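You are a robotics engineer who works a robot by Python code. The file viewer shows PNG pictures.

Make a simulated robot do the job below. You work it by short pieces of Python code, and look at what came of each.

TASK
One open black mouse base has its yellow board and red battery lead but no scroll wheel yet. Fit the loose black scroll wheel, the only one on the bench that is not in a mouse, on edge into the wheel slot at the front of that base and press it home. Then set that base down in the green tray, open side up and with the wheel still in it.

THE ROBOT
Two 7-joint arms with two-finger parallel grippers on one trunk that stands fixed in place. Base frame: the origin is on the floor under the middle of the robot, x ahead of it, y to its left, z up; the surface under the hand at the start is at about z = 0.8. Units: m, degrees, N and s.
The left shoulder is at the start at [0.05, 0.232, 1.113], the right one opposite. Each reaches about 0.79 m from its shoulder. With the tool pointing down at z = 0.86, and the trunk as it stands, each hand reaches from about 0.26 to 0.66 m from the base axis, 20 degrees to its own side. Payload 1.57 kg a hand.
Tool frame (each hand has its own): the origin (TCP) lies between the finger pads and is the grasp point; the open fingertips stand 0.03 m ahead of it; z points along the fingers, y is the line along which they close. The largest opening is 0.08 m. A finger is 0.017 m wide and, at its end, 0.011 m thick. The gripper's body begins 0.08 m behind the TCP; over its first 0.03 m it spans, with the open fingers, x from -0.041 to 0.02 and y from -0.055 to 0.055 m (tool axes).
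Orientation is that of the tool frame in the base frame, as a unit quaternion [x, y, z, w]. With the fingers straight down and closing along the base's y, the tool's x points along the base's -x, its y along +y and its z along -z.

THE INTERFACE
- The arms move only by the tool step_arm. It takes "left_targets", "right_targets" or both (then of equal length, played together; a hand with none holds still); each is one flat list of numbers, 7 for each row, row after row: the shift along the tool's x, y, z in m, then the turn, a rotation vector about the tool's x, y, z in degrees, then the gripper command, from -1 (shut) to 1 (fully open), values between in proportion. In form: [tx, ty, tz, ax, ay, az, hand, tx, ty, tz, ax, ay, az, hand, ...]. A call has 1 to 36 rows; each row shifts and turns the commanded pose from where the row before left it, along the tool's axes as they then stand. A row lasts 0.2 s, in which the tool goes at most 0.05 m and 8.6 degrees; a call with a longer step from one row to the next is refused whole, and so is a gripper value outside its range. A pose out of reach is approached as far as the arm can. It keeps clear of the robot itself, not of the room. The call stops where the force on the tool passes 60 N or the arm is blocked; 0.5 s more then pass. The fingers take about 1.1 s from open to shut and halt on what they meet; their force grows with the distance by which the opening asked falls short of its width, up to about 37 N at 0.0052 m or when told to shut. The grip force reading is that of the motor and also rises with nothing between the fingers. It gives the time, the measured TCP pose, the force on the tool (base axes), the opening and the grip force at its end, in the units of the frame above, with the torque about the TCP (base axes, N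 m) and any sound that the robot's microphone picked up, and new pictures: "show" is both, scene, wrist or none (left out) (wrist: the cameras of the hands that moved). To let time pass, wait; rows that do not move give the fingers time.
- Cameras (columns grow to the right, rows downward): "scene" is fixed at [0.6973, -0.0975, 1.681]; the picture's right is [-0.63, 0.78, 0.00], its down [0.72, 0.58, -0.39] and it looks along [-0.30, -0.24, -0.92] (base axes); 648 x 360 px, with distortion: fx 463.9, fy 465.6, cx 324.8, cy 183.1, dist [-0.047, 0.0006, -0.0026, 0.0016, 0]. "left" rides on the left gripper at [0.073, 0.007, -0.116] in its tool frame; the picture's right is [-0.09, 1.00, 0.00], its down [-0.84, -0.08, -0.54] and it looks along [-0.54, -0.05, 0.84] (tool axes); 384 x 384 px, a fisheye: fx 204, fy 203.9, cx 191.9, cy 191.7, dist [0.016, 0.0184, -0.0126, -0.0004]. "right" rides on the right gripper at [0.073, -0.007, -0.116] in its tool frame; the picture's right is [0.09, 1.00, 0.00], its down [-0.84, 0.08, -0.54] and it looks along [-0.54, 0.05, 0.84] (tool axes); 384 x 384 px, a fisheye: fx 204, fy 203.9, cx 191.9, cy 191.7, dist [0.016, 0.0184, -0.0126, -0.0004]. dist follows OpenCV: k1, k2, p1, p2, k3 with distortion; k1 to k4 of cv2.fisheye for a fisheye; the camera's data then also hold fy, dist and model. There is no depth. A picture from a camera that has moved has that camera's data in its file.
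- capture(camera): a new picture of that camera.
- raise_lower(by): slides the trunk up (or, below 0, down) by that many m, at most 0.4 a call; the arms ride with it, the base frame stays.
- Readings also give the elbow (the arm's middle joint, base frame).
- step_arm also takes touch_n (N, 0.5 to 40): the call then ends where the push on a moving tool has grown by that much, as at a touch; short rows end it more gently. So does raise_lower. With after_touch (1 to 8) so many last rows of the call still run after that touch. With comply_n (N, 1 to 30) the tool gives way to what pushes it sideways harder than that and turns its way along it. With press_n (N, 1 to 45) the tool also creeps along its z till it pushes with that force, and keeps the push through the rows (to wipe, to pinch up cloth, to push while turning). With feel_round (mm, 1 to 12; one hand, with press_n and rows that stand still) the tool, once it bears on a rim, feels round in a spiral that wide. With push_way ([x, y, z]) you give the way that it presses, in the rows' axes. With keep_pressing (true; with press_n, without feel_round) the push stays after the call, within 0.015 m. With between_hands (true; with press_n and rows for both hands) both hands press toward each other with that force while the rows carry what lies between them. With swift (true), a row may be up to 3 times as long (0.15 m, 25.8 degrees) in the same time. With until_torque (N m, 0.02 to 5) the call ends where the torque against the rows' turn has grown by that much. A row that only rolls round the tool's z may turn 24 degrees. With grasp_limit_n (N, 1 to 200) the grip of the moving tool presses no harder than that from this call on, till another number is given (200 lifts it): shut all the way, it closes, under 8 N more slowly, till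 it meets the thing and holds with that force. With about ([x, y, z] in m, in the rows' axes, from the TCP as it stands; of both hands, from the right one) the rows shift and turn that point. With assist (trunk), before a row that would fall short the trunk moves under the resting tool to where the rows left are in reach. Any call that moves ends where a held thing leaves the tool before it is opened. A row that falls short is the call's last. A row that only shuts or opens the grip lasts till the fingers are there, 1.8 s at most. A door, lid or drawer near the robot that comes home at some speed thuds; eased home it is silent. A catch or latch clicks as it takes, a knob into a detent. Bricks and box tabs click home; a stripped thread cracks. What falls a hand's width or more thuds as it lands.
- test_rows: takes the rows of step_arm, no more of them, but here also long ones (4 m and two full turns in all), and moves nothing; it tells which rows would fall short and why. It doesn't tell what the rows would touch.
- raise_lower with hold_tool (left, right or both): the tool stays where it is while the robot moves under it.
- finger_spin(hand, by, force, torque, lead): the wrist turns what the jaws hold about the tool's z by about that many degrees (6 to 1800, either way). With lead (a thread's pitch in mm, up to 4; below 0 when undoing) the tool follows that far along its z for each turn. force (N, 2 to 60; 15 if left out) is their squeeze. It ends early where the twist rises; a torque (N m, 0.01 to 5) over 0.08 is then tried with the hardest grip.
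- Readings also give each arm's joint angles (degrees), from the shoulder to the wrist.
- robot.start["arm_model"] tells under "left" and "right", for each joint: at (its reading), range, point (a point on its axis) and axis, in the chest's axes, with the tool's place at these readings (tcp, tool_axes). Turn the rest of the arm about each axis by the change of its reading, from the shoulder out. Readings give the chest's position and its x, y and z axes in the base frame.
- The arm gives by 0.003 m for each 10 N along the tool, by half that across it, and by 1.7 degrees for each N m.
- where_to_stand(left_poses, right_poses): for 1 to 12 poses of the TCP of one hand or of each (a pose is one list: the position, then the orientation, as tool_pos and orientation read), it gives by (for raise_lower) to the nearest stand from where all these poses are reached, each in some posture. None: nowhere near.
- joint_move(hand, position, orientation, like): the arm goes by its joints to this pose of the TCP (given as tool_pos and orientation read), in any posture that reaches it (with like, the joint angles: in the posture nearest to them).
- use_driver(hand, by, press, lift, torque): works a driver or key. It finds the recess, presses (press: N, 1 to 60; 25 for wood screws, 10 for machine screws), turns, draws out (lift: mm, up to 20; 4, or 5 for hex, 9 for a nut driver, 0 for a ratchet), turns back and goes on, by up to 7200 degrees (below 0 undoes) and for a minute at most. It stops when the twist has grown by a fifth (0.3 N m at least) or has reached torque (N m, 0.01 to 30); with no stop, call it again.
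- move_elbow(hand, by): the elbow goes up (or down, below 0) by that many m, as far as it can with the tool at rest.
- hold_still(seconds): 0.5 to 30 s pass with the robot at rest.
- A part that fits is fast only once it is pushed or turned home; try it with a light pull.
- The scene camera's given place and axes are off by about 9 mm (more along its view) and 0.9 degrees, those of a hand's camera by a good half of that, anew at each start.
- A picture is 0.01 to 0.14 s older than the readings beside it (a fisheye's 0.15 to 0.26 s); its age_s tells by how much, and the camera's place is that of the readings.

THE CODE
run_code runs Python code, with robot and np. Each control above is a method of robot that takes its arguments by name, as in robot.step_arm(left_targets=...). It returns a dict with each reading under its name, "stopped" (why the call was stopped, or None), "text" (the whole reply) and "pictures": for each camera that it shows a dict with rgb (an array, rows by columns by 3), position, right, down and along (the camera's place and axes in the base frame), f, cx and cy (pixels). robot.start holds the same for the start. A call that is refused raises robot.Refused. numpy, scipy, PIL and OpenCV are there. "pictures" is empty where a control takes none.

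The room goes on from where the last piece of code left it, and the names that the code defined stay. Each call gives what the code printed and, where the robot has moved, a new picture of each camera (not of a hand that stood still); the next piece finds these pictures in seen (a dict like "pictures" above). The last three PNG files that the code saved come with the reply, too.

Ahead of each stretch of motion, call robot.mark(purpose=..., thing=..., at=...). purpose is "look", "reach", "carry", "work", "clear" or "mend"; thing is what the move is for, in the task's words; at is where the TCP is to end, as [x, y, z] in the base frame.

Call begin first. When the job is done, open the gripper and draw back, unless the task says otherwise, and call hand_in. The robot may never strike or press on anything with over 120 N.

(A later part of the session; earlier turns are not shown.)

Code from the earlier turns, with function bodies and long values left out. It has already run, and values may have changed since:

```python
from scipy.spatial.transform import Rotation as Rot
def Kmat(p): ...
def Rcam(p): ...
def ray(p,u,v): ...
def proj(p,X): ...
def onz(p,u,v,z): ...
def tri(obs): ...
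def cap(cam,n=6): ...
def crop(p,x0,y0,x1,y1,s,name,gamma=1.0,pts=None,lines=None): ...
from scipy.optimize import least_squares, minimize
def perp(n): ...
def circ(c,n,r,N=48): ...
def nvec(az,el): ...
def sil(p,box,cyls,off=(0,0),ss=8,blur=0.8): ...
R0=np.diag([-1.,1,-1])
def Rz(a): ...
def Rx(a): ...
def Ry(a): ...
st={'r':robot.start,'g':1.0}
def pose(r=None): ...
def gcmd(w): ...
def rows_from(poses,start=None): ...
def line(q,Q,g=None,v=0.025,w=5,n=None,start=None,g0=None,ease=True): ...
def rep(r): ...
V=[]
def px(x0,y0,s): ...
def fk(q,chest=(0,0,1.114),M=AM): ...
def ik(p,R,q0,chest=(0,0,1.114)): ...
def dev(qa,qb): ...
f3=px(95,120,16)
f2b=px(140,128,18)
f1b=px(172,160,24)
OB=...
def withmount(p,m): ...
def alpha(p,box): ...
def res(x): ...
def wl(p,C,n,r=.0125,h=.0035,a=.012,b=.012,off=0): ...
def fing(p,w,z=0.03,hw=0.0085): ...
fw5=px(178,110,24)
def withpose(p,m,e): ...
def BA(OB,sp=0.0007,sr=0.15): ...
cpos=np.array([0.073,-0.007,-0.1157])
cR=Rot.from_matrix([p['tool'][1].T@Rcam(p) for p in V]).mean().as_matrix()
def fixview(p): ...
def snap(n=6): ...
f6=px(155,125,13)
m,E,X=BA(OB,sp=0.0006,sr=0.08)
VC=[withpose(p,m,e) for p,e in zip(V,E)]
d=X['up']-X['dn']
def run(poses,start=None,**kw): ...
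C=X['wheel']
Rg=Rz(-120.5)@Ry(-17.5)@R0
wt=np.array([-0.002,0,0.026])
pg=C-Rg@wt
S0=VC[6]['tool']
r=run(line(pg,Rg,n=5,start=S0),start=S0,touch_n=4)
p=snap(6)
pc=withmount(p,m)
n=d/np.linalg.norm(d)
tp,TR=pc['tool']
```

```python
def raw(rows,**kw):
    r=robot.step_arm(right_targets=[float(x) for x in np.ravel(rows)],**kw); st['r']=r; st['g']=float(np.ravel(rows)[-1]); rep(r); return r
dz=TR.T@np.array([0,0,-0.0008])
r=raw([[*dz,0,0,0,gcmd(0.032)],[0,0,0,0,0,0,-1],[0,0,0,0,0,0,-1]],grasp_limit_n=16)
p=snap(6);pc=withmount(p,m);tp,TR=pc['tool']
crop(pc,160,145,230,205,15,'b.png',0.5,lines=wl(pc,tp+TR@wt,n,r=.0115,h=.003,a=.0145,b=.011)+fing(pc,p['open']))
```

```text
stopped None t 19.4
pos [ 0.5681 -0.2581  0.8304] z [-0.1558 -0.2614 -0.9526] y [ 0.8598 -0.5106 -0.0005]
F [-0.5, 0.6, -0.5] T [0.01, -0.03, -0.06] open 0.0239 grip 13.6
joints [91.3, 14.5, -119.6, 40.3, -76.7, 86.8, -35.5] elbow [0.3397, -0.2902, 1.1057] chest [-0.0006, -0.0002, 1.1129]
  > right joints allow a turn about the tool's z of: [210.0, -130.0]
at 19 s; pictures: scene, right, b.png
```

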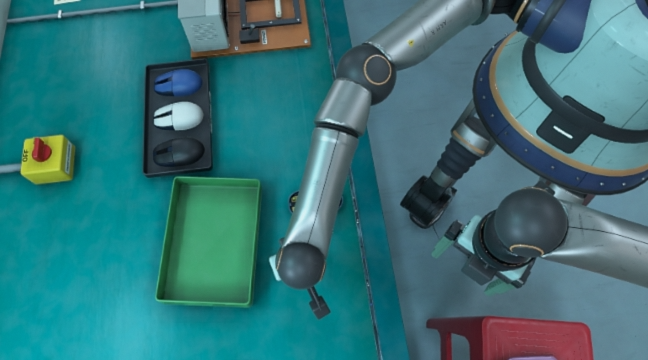

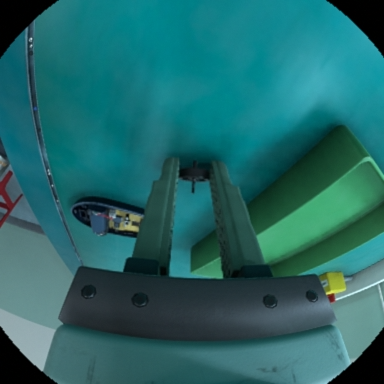

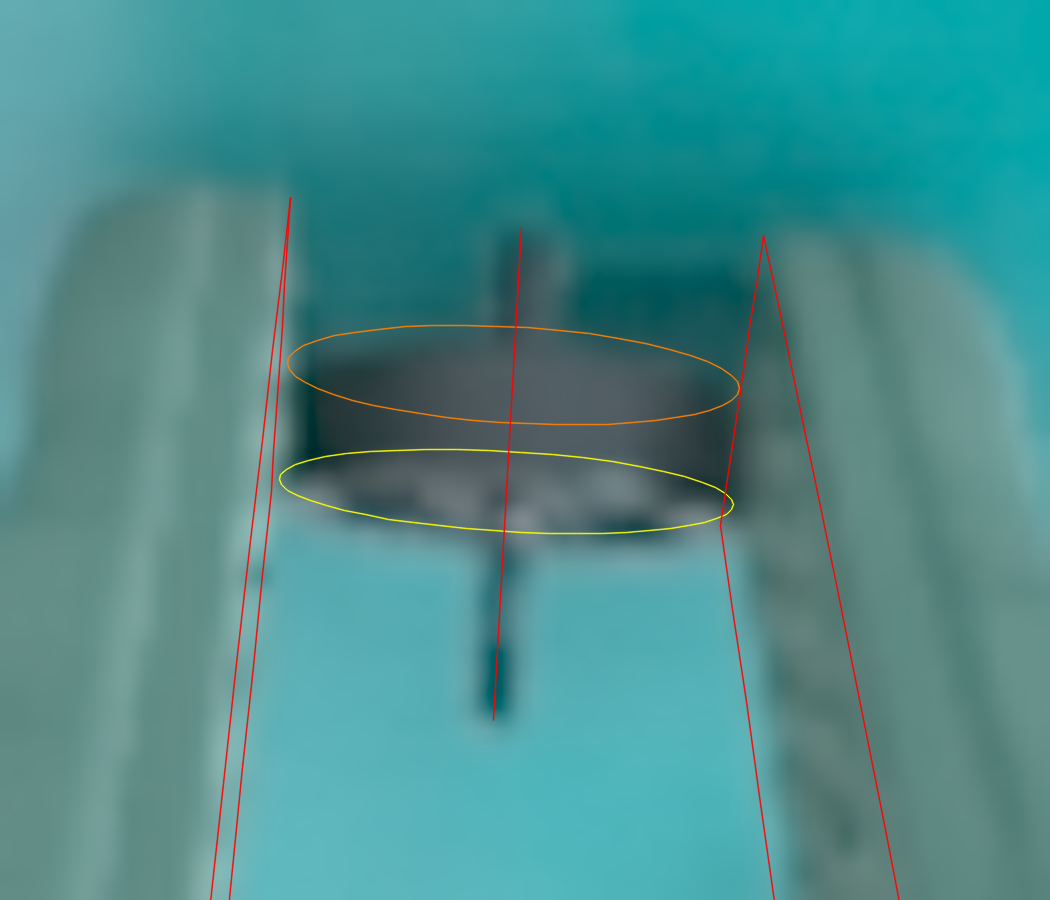

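```python
Lb=nvec(45,0);Fb=nvec(-45,0)
seat=0.562*Fb+0.1098*Lb+np.array([0,0,0.8125]);print(seat)
wt=np.array([-0.002,0.0005,0.025])
Ri=Rz(45)@Ry(39.5)@R0
pi_=seat-Ri@wt
qn=np.array(st['r']['right_joint angles'])
for j3 in [-80,-100,-120,-140]:
  for j7 in [-165,160]:
    q0=qn.copy();q0[2]=j3;q0[6]=j7;print(j3,j7,ik(pi_,Ri,q0),ik(pi_+[0,0,.03],Ri,q0))
S0=V[-1]['tool'];w0=S0[0]+S0[1]@wt
def carry(yaw1,N=32):
    out=[(w0+[0,0,0.004]-S0[1]@wt,S0[1],-1),(w0+[0,0,0.012]-S0[1]@wt,S0[1],-1)]
    a=w0+[0,0,0.012];b=seat+[0,0,0.035]
    for i in range(1,N+1):
        t=i/N
        k=0.15; s=(t*t/(2*k) if t<k else (t-k/2 if t<1-k else 1-k-(1-t)**2/(2*k)))/(1-k)
        w=a+(b-a)*(1-(1-s)**1.5);w[2]=a[2]+(b[2]-a[2])*(1-(1-t)**5)
        az=59.5+(45-59.5)*s;ln=17.5+(39.5-17.5)*s**1.5;yaw=-120.5+(yaw1+120.5)*s
        R=Rz(az)@Ry(ln)@Rz(-az)@Rz(yaw)@R0
        out.append((w-R@wt,R,-1))
    return out
for y in [45,-315]:
    pth=carry(y);print(y,robot.test_rows(right_targets=rows_from(pth+[(pi_,Ri,-1)],S0))['text'])
```

```text
[ 0.475  -0.3198  0.8125]
-80 -165 (array([  91.9,   28.4, -116.1,   73.4,  -90. ,  101.1, -170. ]), np.float64(57.54)) (array([  93.4,   29.9, -112.2,   74.7,  -90. ,  106. , -170. ]), np.float64(57.75))
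-80 160 (array([  84.2,   21.5, -106.9,   49.2,  -93.4,  109.8,  162. ]), np.float64(0.0)) (array([  87.5,   23. , -106.4,   52.4,  -92.3,  112.8,  162.7]), np.float64(0.0))
-100 -165 (array([  91.9,   28.4, -116.1,   73.4,  -90. ,  101.1, -170. ]), np.float64(57.54)) (array([  93.4,   29.9, -112.2,   74.7,  -90. ,  106. , -170. ]), np.float64(57.75))
-100 160 (array([  88.1,   20. , -116.9,   49.2,  -84.8,  105.8,  161.9]), np.float64(0.0)) (array([  91.7,   21.5, -116.5,   52.4,  -83.9,  108.6,  162.5]), np.float64(0.0))
-120 -165 (array([  91.9,   28.4, -116.1,   73.4,  -90. ,  101.1, -170. ]), np.float64(57.54)) (array([  93.4,   29.9, -112.2,   74.7,  -90. ,  106. , -170. ]), np.float64(57.75))
-120 160 (array([  91.6,   18. , -126.7,   49.2,  -76.4,  101.9,  161.3]), np.float64(0.0)) (array([  95.4,   19.3, -126.4,   52.4,  -75.6,  104.4,  161.7]), np.float64(0.0))
-140 -165 (array([  91.9,   28.4, -116.1,   73.4,  -90. ,  101.1, -170. ]), np.float64(57.54)) (array([  93.4,   29.9, -112.2,   74.7,  -90. ,  106. , -170. ]), np.float64(57.75))
-140 160 (array([  94.6,   15.5, -136.1,   49.3,  -68.1,   98.1,  160. ]), np.float64(0.0)) (array([  98.7,   16.6, -136. ,   52.4,  -67.4,  100.3,  160.3]), np.float64(0.0))
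45 right hand would fall short: row 29, 30, 31, 32, 35 (row 29: joint 7 at its end (1 is at the shoulder); short by 0.001 m and 6.0 degrees; another posture of the arm reaches the last pose; with assist the robot looks for a place from which the rows are in reach)
-315 every row is in reach
at 19 s; pictures: scene
```

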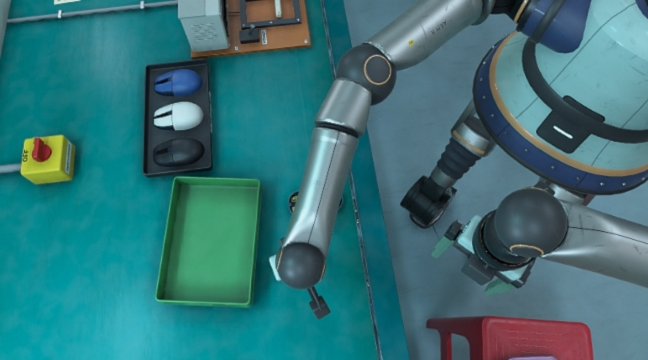

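```python
robot.mark(purpose='carry',thing='loose black scroll wheel',at=[float(x) for x in pi_])
pth=carry(-315)
r=run(pth,start=S0)
p=snap(8);pc=withmount(p,m);tp,TR=pc['tool'];print(pth[-1][0],tp)
nt=np.array([-0.77,0,-0.636])
crop(pc,160,145,230,205,15,'b.png',0.6,lines=wl(pc,tp+TR@wt,TR@nt,r=.012,h=.003,a=.0145,b=.011))
crop(pc,150,100,290,210,8,'a.png',0.7,pts=proj(pc,np.array([X[k] for k in X if k not in('wheel','up','dn')])))
```

```text
stopped None t 26.5
pos [ 0.4843 -0.3106  0.8689] z [-0.4529 -0.4503 -0.7695] y [-0.7067  0.7075  0.0019]
F [0.3, 0.1, -0.2] T [0.02, 0.01, 0.02] open 0.0239 grip 13.1
joints [98.2, 18.2, -131.8, 52.8, -70.9, 102.7, 160.9] elbow [0.3304, -0.3099, 1.1412] chest [-0.0006, -0.0003, 1.1134]
  > right joints allow a turn about the tool's z of: [10.0, -330.0]
[ 0.4855 -0.31    0.8681] [ 0.4851 -0.3106  0.8687]
at 26 s; pictures: scene, right, b.png, a.png
```

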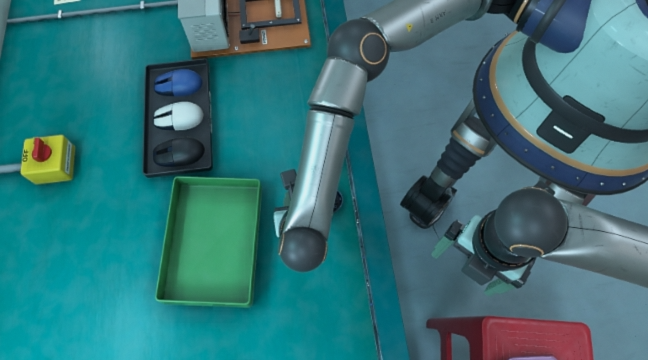

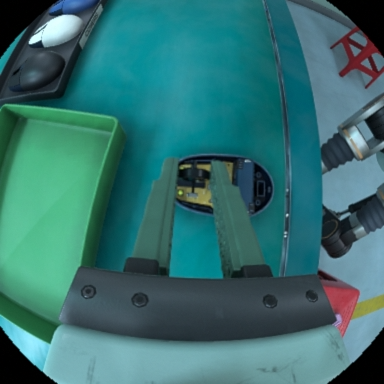

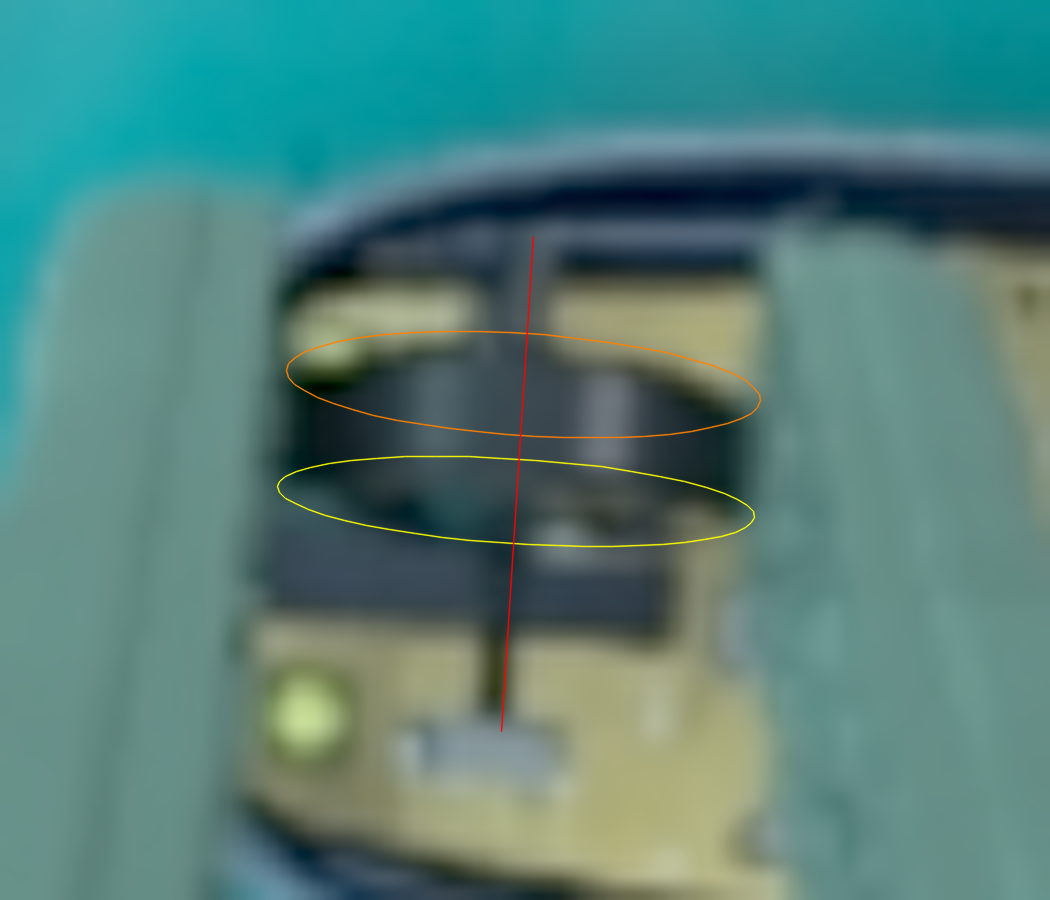

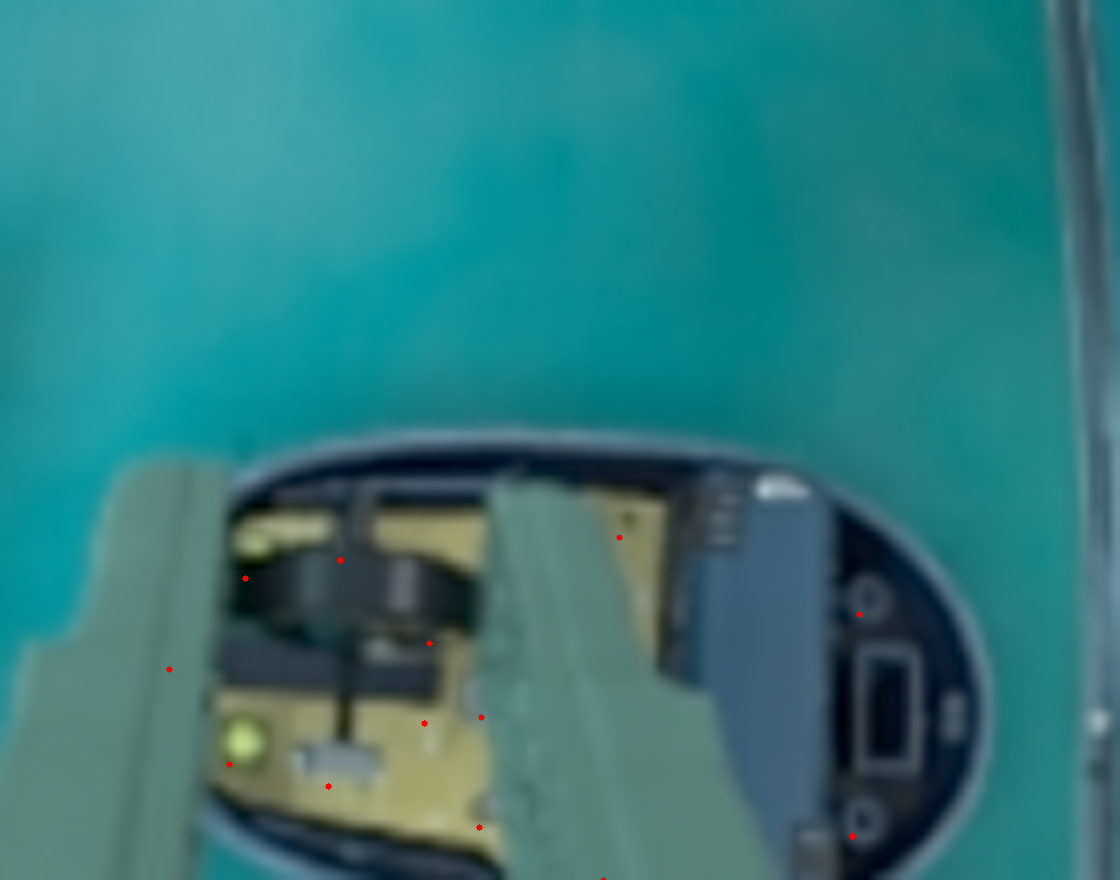

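```python
print(len(V))
f9=px(160,145,15);f9a=px(150,100,8);f7=px(155,140,13)
OB['swL'][9]=f9(306,716);OB['enc'][9]=f9(484,755);OB['slotL'][9]=f9(668,648);OB['hole'][9]=f9(1029,298);OB['bR'][9]=f9a(868,597);OB['bL'][9]=f9a(862,820);OB['swR'][9]=f9(332,358)
OB['wheel'][7]=f7(521,421);OB['up'][7]=f7(509,655);OB['dn'][7]=f7(532,243)
m,E,X=BA(OB,sp=0.0006,sr=0.08)
B=np.array([Fb,Lb,[0,0,1]])
for k in X: print(k,X[k],B@X[k])
VC=[withpose(p,m,e) for p,e in zip(V,E)]
d=X['up']-X['dn'];print(np.linalg.norm(d),np.degrees(np.arctan2(d[1],d[0]))%360,np.degrees(np.arcsin(d[2]/np.linalg.norm(d))),np.linalg.norm(X['up']-X['wheel']))
tp,TR=VC[7]['tool'];print('wheel in tool',TR.T@(X['wheel']-tp),TR.T@d/np.linalg.norm(d))
tp,TR=VC[8]['tool'];o,dd=ray(VC[8],*f9(517,443));o=TR.T@(o-tp);dd=TR.T@dd
for z in [.024,.025,.026,.027]: print(o+dd*(z-o[2])/dd[2])
# fork prongs
print('fork rear',B@tri([(VC[1],*f1b(440,397)),(VC[2],*f2b(345,455)),(VC[3],*f3(322,505))])[0],'fork front',B@tri([(VC[1],*f1b(398,468)),(VC[2],*f2b(325,570)),(VC[3],*f3(335,590))])[0])
crop(V[8],95,195,150,245,18,'a.png',0.6)
```

```text
10
mount [-0.0019 -0.0017  0.0039] [-0.2677 -0.3414  0.0538] sd [0.0006 0.0005 0.0009] [0.1789 0.1554 0.1644] rms 0.1999646491996042
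ft [ 0.4708 -0.438   0.1709 -0.5997  0.3555 -0.1762 -0.9492 -0.2384  0.6531
 -0.4361 -0.0395 -0.4709  0.3087  0.7461 -1.355   0.9284]
[[ 0.12 -0.13  0.07 -0.01 -0.01 -0.02]
 [-1.63  1.   -0.24  0.04  0.03 -0.01]
 [ 0.24 -0.8   0.63 -0.01 -0.   -0.01]
 [-0.23 -0.69  0.01 -0.01  0.    0.01]
 [-0.92  0.36 -0.05  0.02  0.   -0.11]
 [ 0.7   0.13 -0.82 -0.01  0.    0.12]
 [-0.27  0.1   0.04  0.    0.   -0.  ]
 [ 0.24 -0.56  0.44 -0.01 -0.    0.  ]
 [ 0.   -0.    0.    0.   -0.   -0.  ]
 [ 1.71  0.63 -0.14  0.01 -0.01  0.03]]
swR [ 0.4749 -0.3352  0.8094] [0.5728 0.0988 0.8094]
swL [ 0.4908 -0.3194  0.8092] [0.5729 0.1212 0.8092]
mid [ 0.4648 -0.3295  0.8084] [0.5616 0.0957 0.8084]
enc [ 0.4847 -0.3098  0.8171] [0.5618 0.1237 0.8171]
dpi [ 0.4645 -0.3042  0.8082] [0.5435 0.1134 0.8082]
cap [ 0.4736 -0.2945  0.8091] [0.5431 0.1266 0.8091]
bR [ 0.4177 -0.2818  0.806 ] [0.4946 0.0961 0.806 ]
bL [ 0.4378 -0.2617  0.8056] [0.4947 0.1245 0.8056]
hole [ 0.435  -0.3096  0.8044] [0.5265 0.0887 0.8044]
hole2 [ 0.4654 -0.279   0.8036] [0.5264 0.1318 0.8036]
tab [ 0.4889 -0.3327  0.8082] [0.581  0.1104 0.8082]
slotR [ 0.4622 -0.3151  0.8035] [0.5496 0.104  0.8035]
slotL [ 0.4694 -0.308   0.8038] [0.5497 0.1141 0.8038]
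wheel [ 0.5646 -0.2673  0.807 ] [0.5882 0.2102 0.807 ]
up [ 0.561  -0.2734  0.8193] [0.59   0.2034 0.8193]
dn [ 0.5677 -0.2617  0.7984] [0.5865 0.2163 0.7984]
0.024877063615923713 240.39424850601338 57.37117638927656 0.014175132177791013
wheel in tool [-0.0013  0.0009  0.0273] [-0.7696  0.0101 -0.6384]
[-0.0015  0.0003  0.024 ]
[-0.002   0.0003  0.025 ]
[-0.0025  0.0004  0.026 ]
[-0.0031  0.0005  0.027 ]
fork rear [0.5609 0.1015 0.8129] fork front [0.5649 0.1019 0.816 ]
at 26 s; pictures: a.png
```

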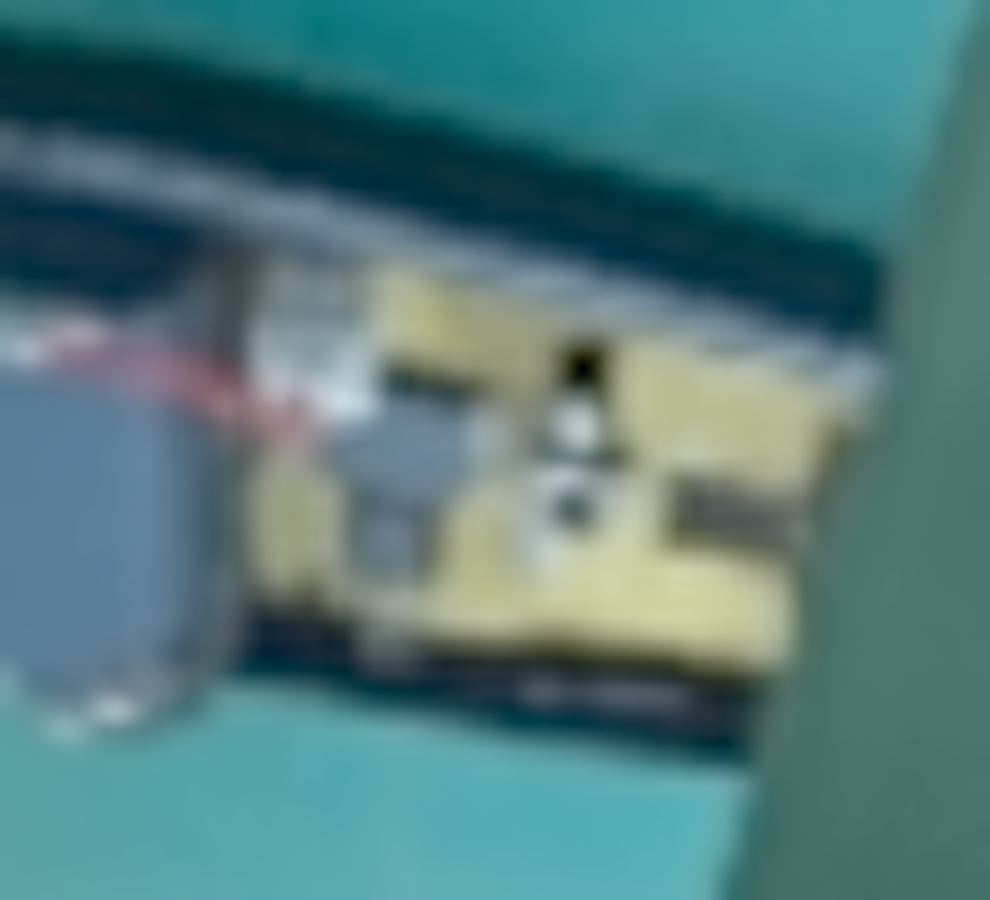

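```python
g3=px(335,200,15);g4=px(310,165,15)
O2={3:dict(swR=g3(192,835),enc=g3(425,775),dpi=g3(380,628),cap=g3(474,608),mid=g3(205,772),bL=g3(612,240),bR=g3(427,303)),4:dict(swR=g4(245,797),enc=g4(464,731),dpi=g4(358,583),cap=g4(487,553),mid=g4(250,740),bR=g4(325,247),bL=g4(535,180))}
o=np.array([0.5618,0.1091,0])
def T2(x,Pb): return np.array([x[0],x[1],0])+(Rz(x[2])@(Pb-o).T).T
for i in (3,4):
    f=lambda x:np.concatenate([proj(VC[i],T2(x,B@X[k]))[0]-uv for k,uv in O2[i].items()])
    s=least_squares(f,[0.72,-0.1,-45]);print(s.x,s.fun.round(1))
    L=[]
    for z in [0.8125]:
        c=T2(s.x,o+[0,0,z]);L+=wl(VC[i],c,nvec(s.x[2]+90,0),r=.0118,h=.003,a=.0142,b=.0107)
    if i==3: crop(VC[3],340,235,372,265,30,'a.png',0.6,lines=L)
    else: crop(VC[4],318,198,348,228,30,'b.png',0.6,lines=L)
```

```text
[  0.8356  -0.2204 -42.3694] [ 0.4 -0.3 -0.4 -0.3  0.1 -0.3 -0.5 -0.3  0.4 -0.4 -0.4  1.1  0.2 -0.1]
[  0.8299  -0.218  -39.9522] [ 0.2  0.2 -0.2 -0.3  1.9 -0.2 -0.6  0.3 -0.7 -0.6 -0.  -0.5 -0.7  0.9]
at 26 s; pictures: a.png, b.png
```

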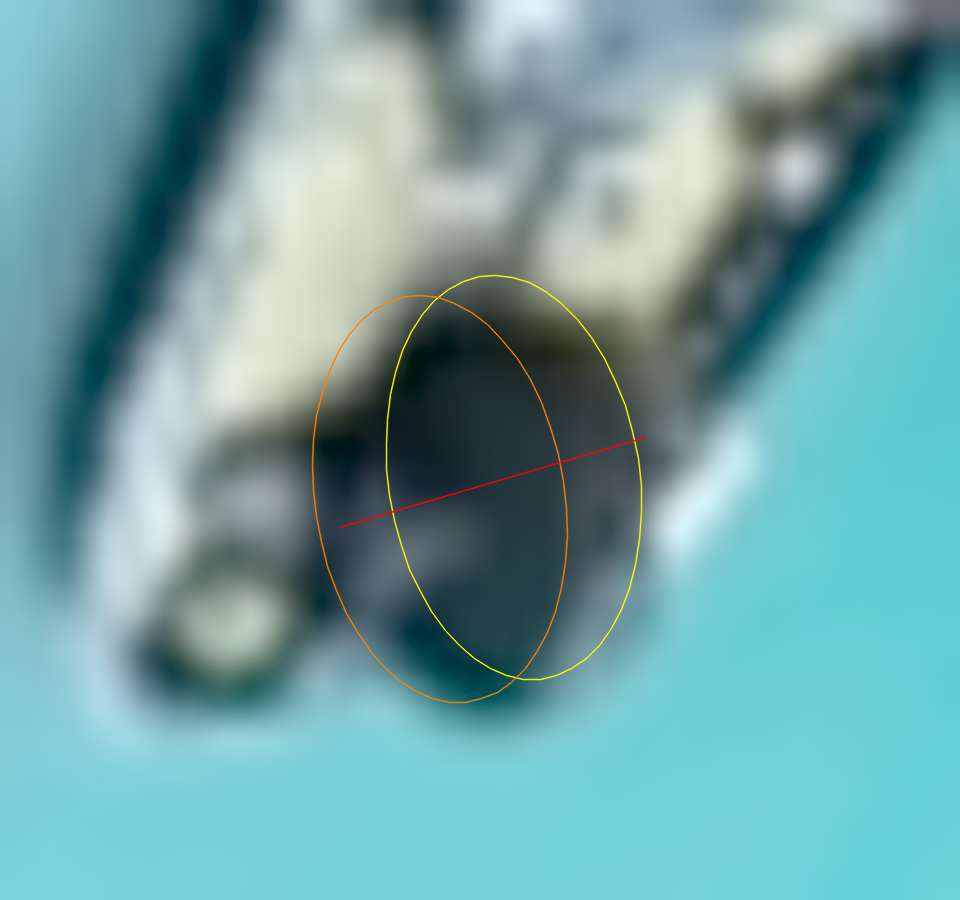

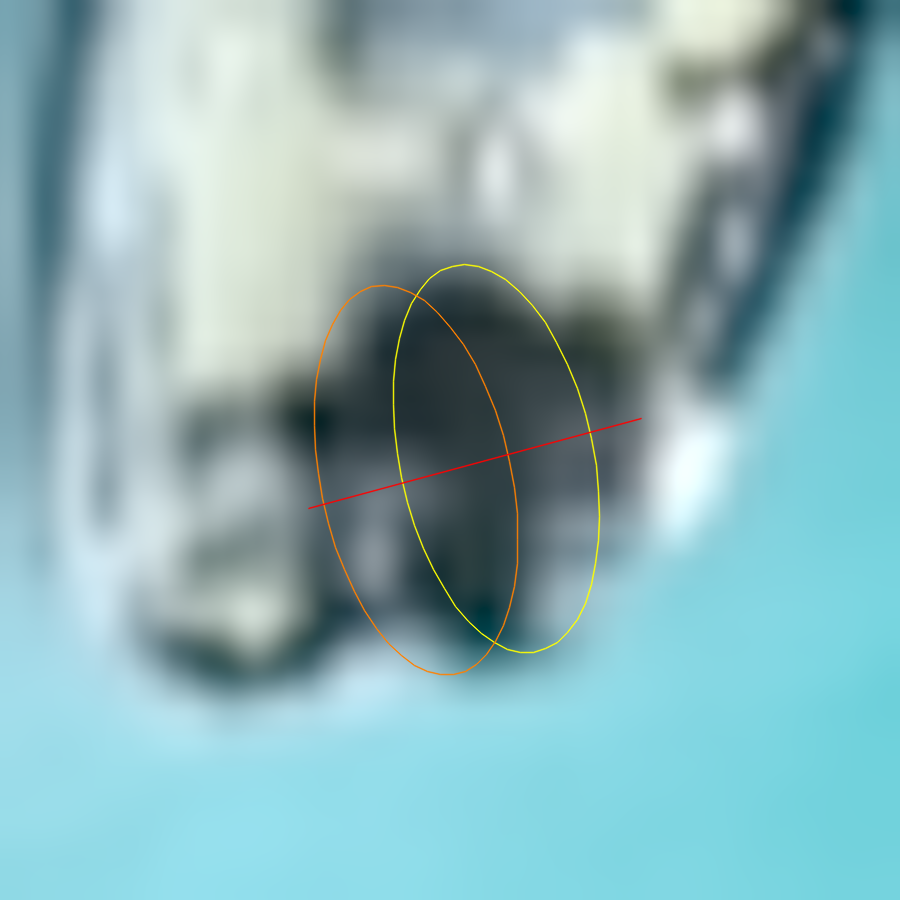

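```python
wt=np.array([-0.0025,0.0003,0.026])
seat=B.T@np.array([0.5618,0.1091,0.813])
S0=VC[9]['tool']
tgt=seat+[0,0,0.009]-Ri@wt
r=run(line(tgt,Ri,n=7,start=S0),start=S0,touch_n=3)
def locate(p,obs,sp=0.0009,sr=0.1):
    f=lambda e:np.r_[e[:3]/sp,e[3:]/np.radians(sr),np.concatenate([(proj(withpose(p,m,e),X[k])[0]-uv)/0.3 for k,uv in obs.items()])]
    s=least_squares(f,np.zeros(6),x_scale=1e-3);print('e',s.x[:3],'res',(s.fun[6:]*.3).round(1));return withpose(p,m,s.x)
p=snap(8);pc=withpose(p,m,E[9]);tp,TR=pc['tool'];print('wheel',B@(tp+TR@wt))
BK=[k for k in X if k not in('wheel','up','dn')]
crop(pc,160,145,230,205,15,'b.png',0.6)
crop(pc,160,130,300,230,8,'a.png',0.7,pts=proj(pc,np.array([X[k] for k in BK])))
```

```text
stopped None t 28.3
pos [ 0.485  -0.311   0.8444] z [-0.4508 -0.4501 -0.7708] y [-0.7081  0.7061  0.0018]
F [-0.5, 0.7, 0.8] T [0.0, 0.01, 0.03] open 0.0239 grip 13.4
joints [95.1, 17.4, -132.0, 51.2, -71.5, 100.6, 161.0] elbow [0.3348, -0.3057, 1.1262] chest [-0.0006, -0.0002, 1.1134]
  > right joints allow a turn about the tool's z of: [10.0, -330.0]
wheel [0.5631 0.1105 0.8221]
at 28 s; pictures: scene, right, b.png, a.png
```

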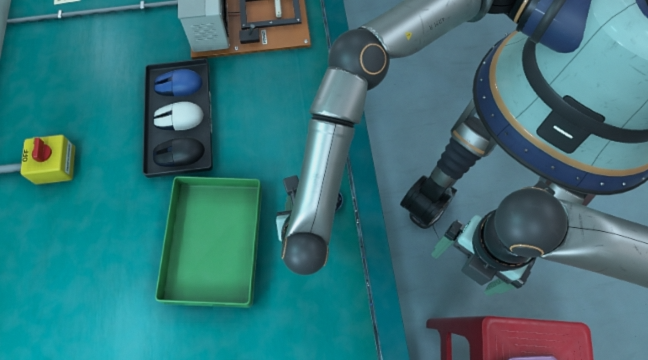

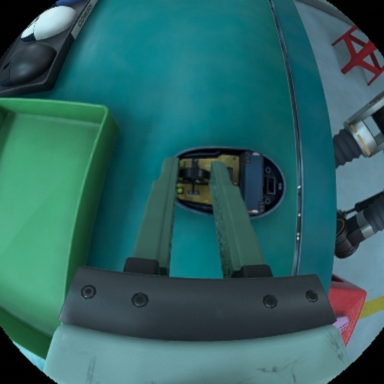

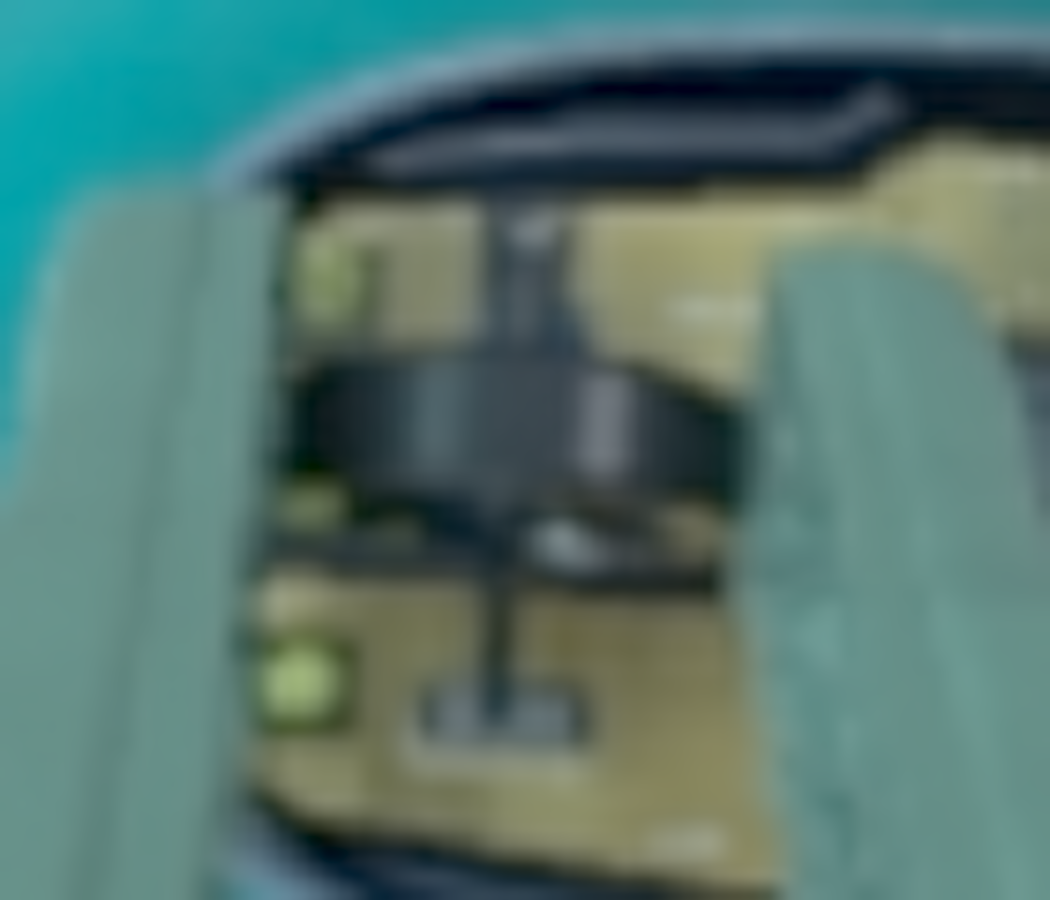

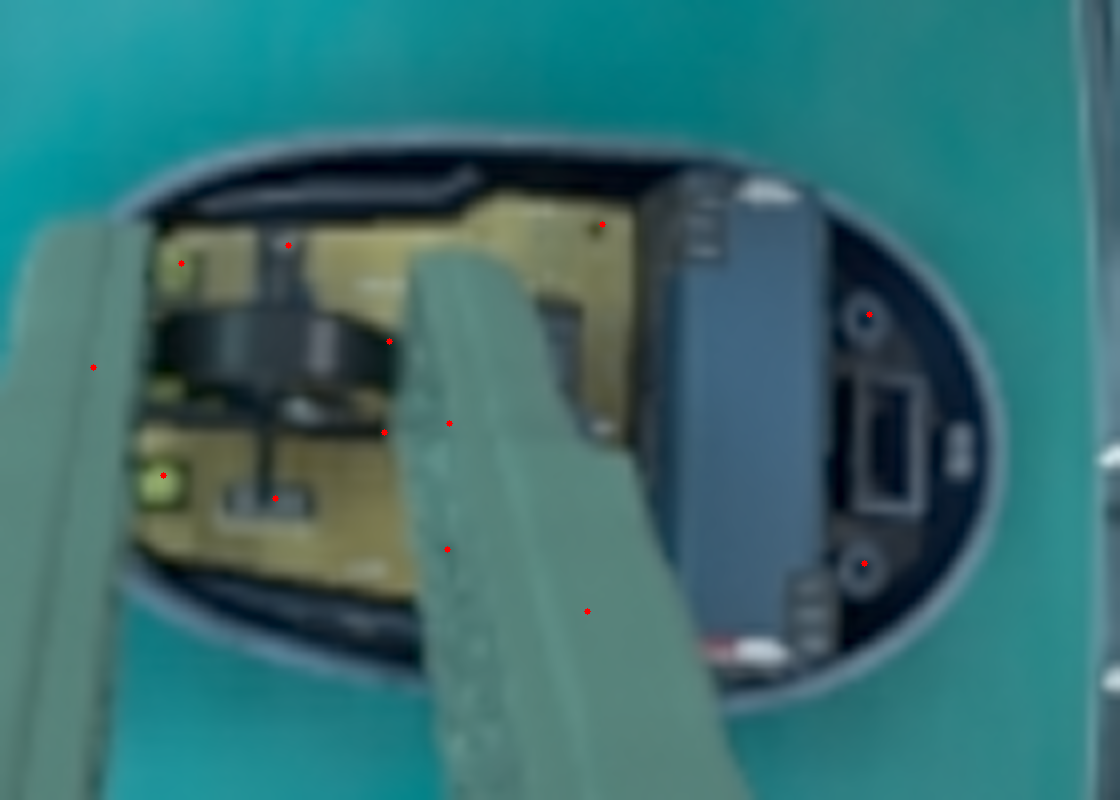

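```python
f10=px(160,130,8)
pc=locate(p,dict(swL=f9(300,681),swR=f9(328,278),enc=f9(503,718),hole=f10(597,230),bR=f10(864,318),bL=f10(860,568)))
S0=pc['tool'];print('wheel',B@(S0[0]+S0[1]@wt))
for nm,uv in dict(up=f9(496,722),dn=f9(531,245)).items(): print(nm,B@onz(pc,*uv,(S0[0]+S0[1]@wt)[2]))
w=S0[0]+S0[1]@wt
pth=[]
for i in range(1,12):
    q=w+(seat-w)*min(1,i/2);q[2]=w[2]+(0.8122-w[2])*i/11;pth.append((q-S0[1]@wt,S0[1],-1))
robot.mark(purpose='work',thing='scroll wheel into the wheel slot',at=[float(x) for x in pth[-1][0]])
r=run(pth,start=S0,touch_n=3)
p=snap(8);pc=withpose(p,m,E[9]*.5);tp,TR=pc['tool'];print('wheel',B@(tp+TR@wt))
crop(pc,160,145,230,205,15,'b.png',0.6)
crop(pc,160,130,300,230,8,'a.png',0.7,pts=proj(pc,np.array([X[k] for k in BK])))
```

```text
e [0.0009 0.0005 0.    ] res [-0.3 -0.2  0.1  0.1  0.2  0.3  0.  -0.1  0.1  0.1 -0.1 -0. ]
wheel [0.5626 0.1099 0.8222]
up [0.5626 0.1243 0.8222]
dn [0.5625 0.0994 0.8222]
stopped stopped in row 9 (right hand): the force on the tool changed by as much as was asked; the commanded pose now lies on the row's line, as far along as the tool got t 30.6
pos [ 0.4831 -0.3101  0.8403] z [-0.4508 -0.4501 -0.7708] y [-0.7081  0.7061  0.0018]
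F [-0.2, 0.4, -0.6] T [0.05, 0.01, 0.02] open 0.0239 grip 13.7
joints [94.7, 17.5, -132.0, 51.5, -71.6, 100.1, 161.4] elbow [0.3375, -0.3102, 1.1222] chest [-0.0006, -0.0002, 1.1133]
  > right joints allow a turn about the tool's z of: [10.0, -330.0]
  > stopped in row 9 (right hand): the force on the tool changed by as much as was asked; the commanded pose now lies on the row's line, as far along as the tool got
wheel [0.5606 0.1084 0.8182]
at 31 s; pictures: scene, right, b.png, a.png
```

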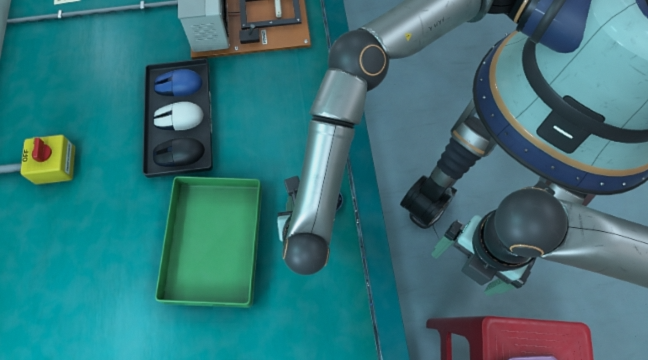

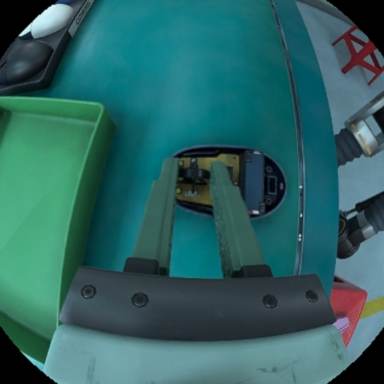

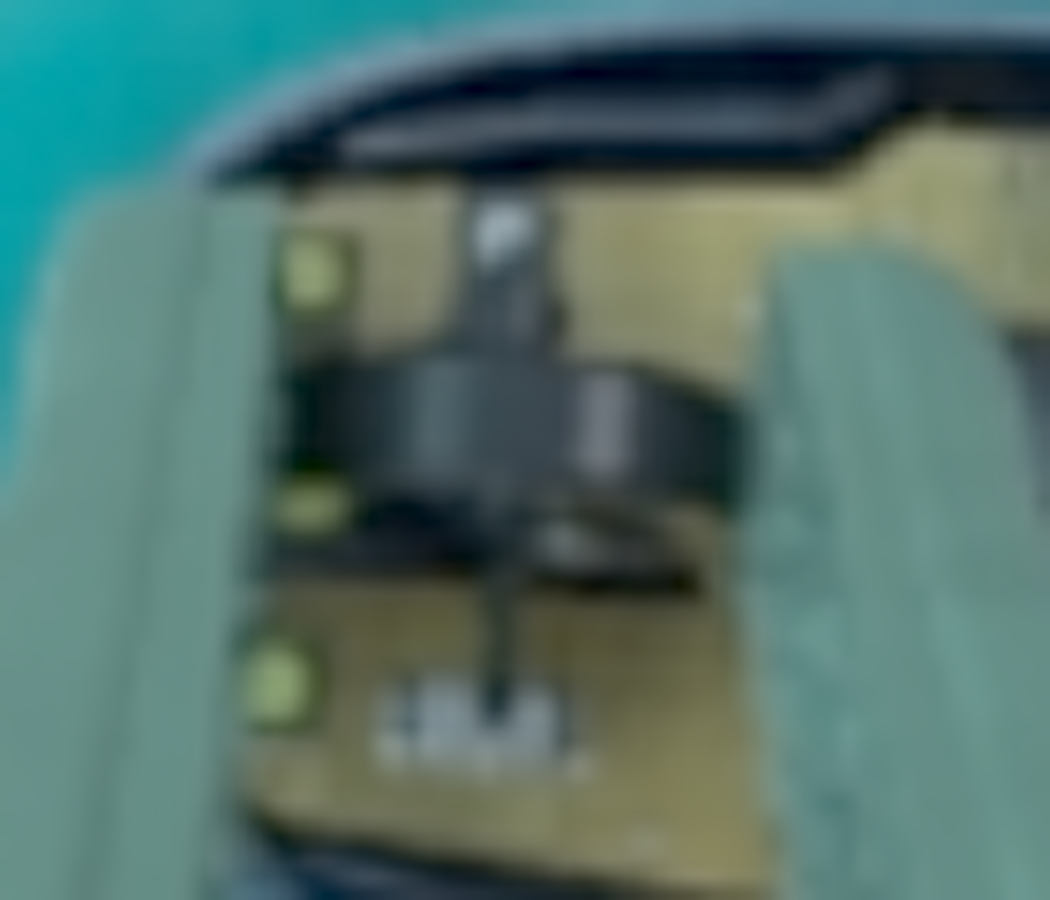

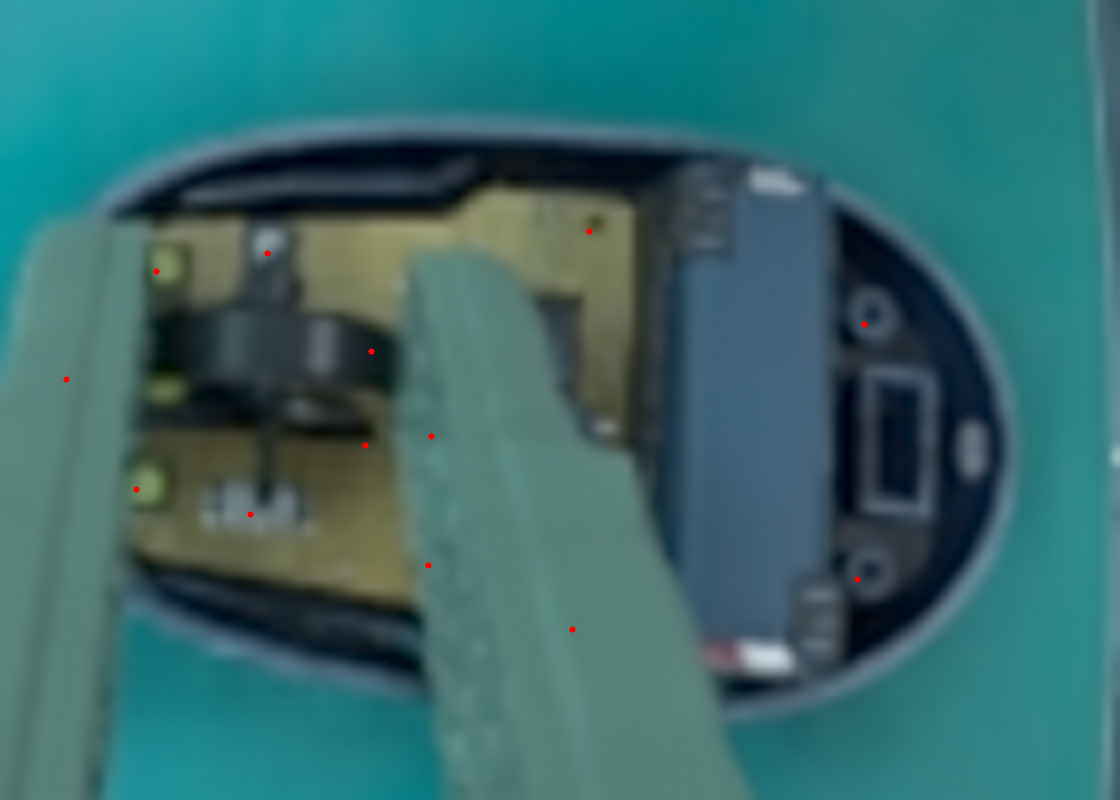

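```python
pc=locate(p,dict(swL=f9(279,684),swR=f9(311,272),enc=f9(483,724),hole=f10(595,222),bR=f10(873,314),bL=f10(869,571),mid=f9(503,230),slotL=f9(697,597)),sp=0.002)
S0=pc['tool'];w=S0[0]+S0[1]@wt;print('wheel',B@w)
for nm,uv in dict(up=f9(496,722),dn=f9(531,245)).items(): print(nm,B@onz(pc,*uv,w[2]))
for sg in(-1,1): print('corner',B@(S0[0]+S0[1]@[-.0085,sg*.012,.03]))
crop(V[10],175,155,215,200,22,'a.png',0.5);crop(V[11],175,155,215,200,22,'b.png',0.5)
```

```text
e [ 0.0018  0.0003 -0.001 ] res [-0.6 -0.3 -0.4 -0.2  0.2  0.1  0.3  0.1 -0.1  0.2 -0.3  0.   0.7  0.3
  0.1 -0.1]
wheel [0.5613 0.1091 0.8172]
up [0.5613 0.1235 0.8172]
dn [0.5612 0.0986 0.8172]
corner [0.5736 0.1112 0.8103]
corner [0.5496 0.1111 0.8103]
at 31 s; pictures: a.png, b.png
```

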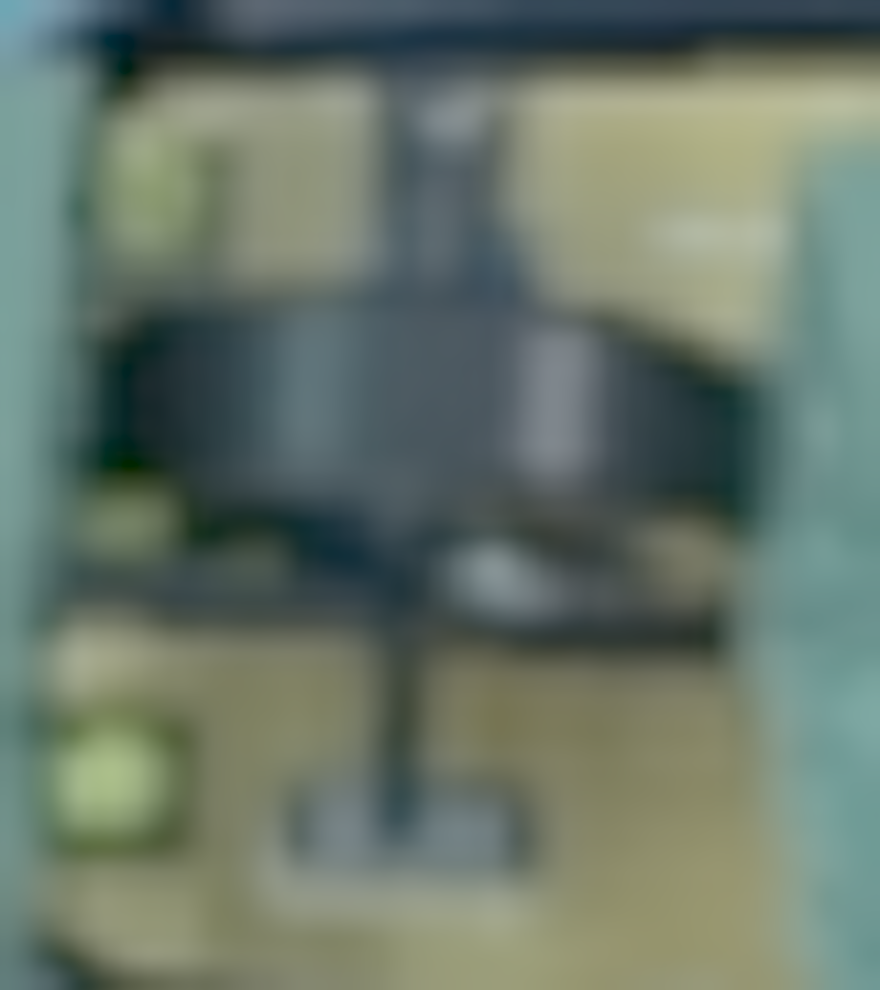

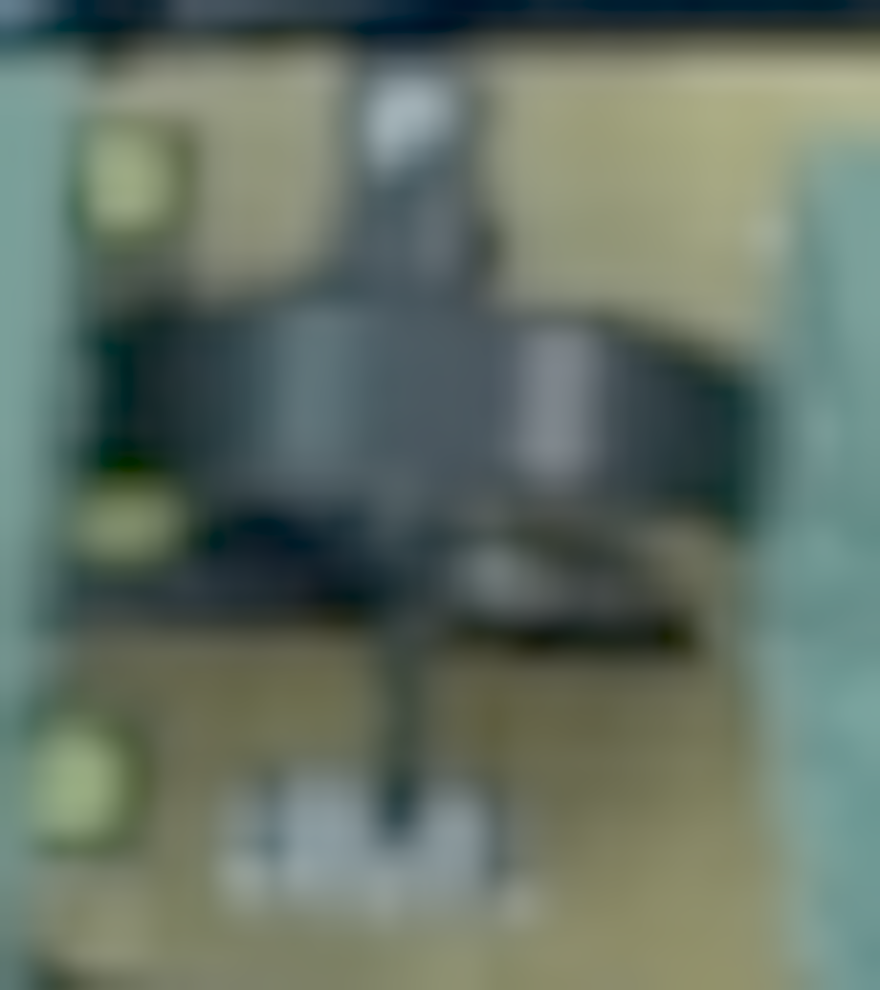

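```python
TR=S0[1];dn=TR.T@np.array([0,0,-1.])
sh=TR.T@(0.0007*Fb-0.0003*Lb)
r=raw([[*sh,0,0,0,-1]]+[[0,0,0,0,0,0,-1]]*6,press_n=8,push_way=[float(x) for x in dn])
p=snap(8);pc=withpose(p,m,E[9]*.7);tp,TR=pc['tool'];print('wheel',B@(tp+TR@wt))
crop(pc,160,145,230,205,15,'b.png',0.6)
crop(pc,160,130,300,230,8,'a.png',0.7,pts=proj(pc,np.array([X[k] for k in BK])))
```

```text
stopped None t 32.1
pos [ 0.4835 -0.3103  0.8398] z [-0.452  -0.4519 -0.7691] y [-0.7071  0.7071  0.0001]
F [-2.0, -0.2, 8.0] T [-0.04, 0.01, -0.01] open 0.0239 grip 13.2
joints [94.3, 17.2, -132.0, 50.7, -71.7, 100.2, 161.1] elbow [0.3351, -0.3029, 1.1235] chest [-0.0027, 0.0002, 1.1126]
  > right joints allow a turn about the tool's z of: [10.0, -330.0]
wheel [0.5617 0.1089 0.8172]
at 32 s; pictures: scene, b.png, a.png
```

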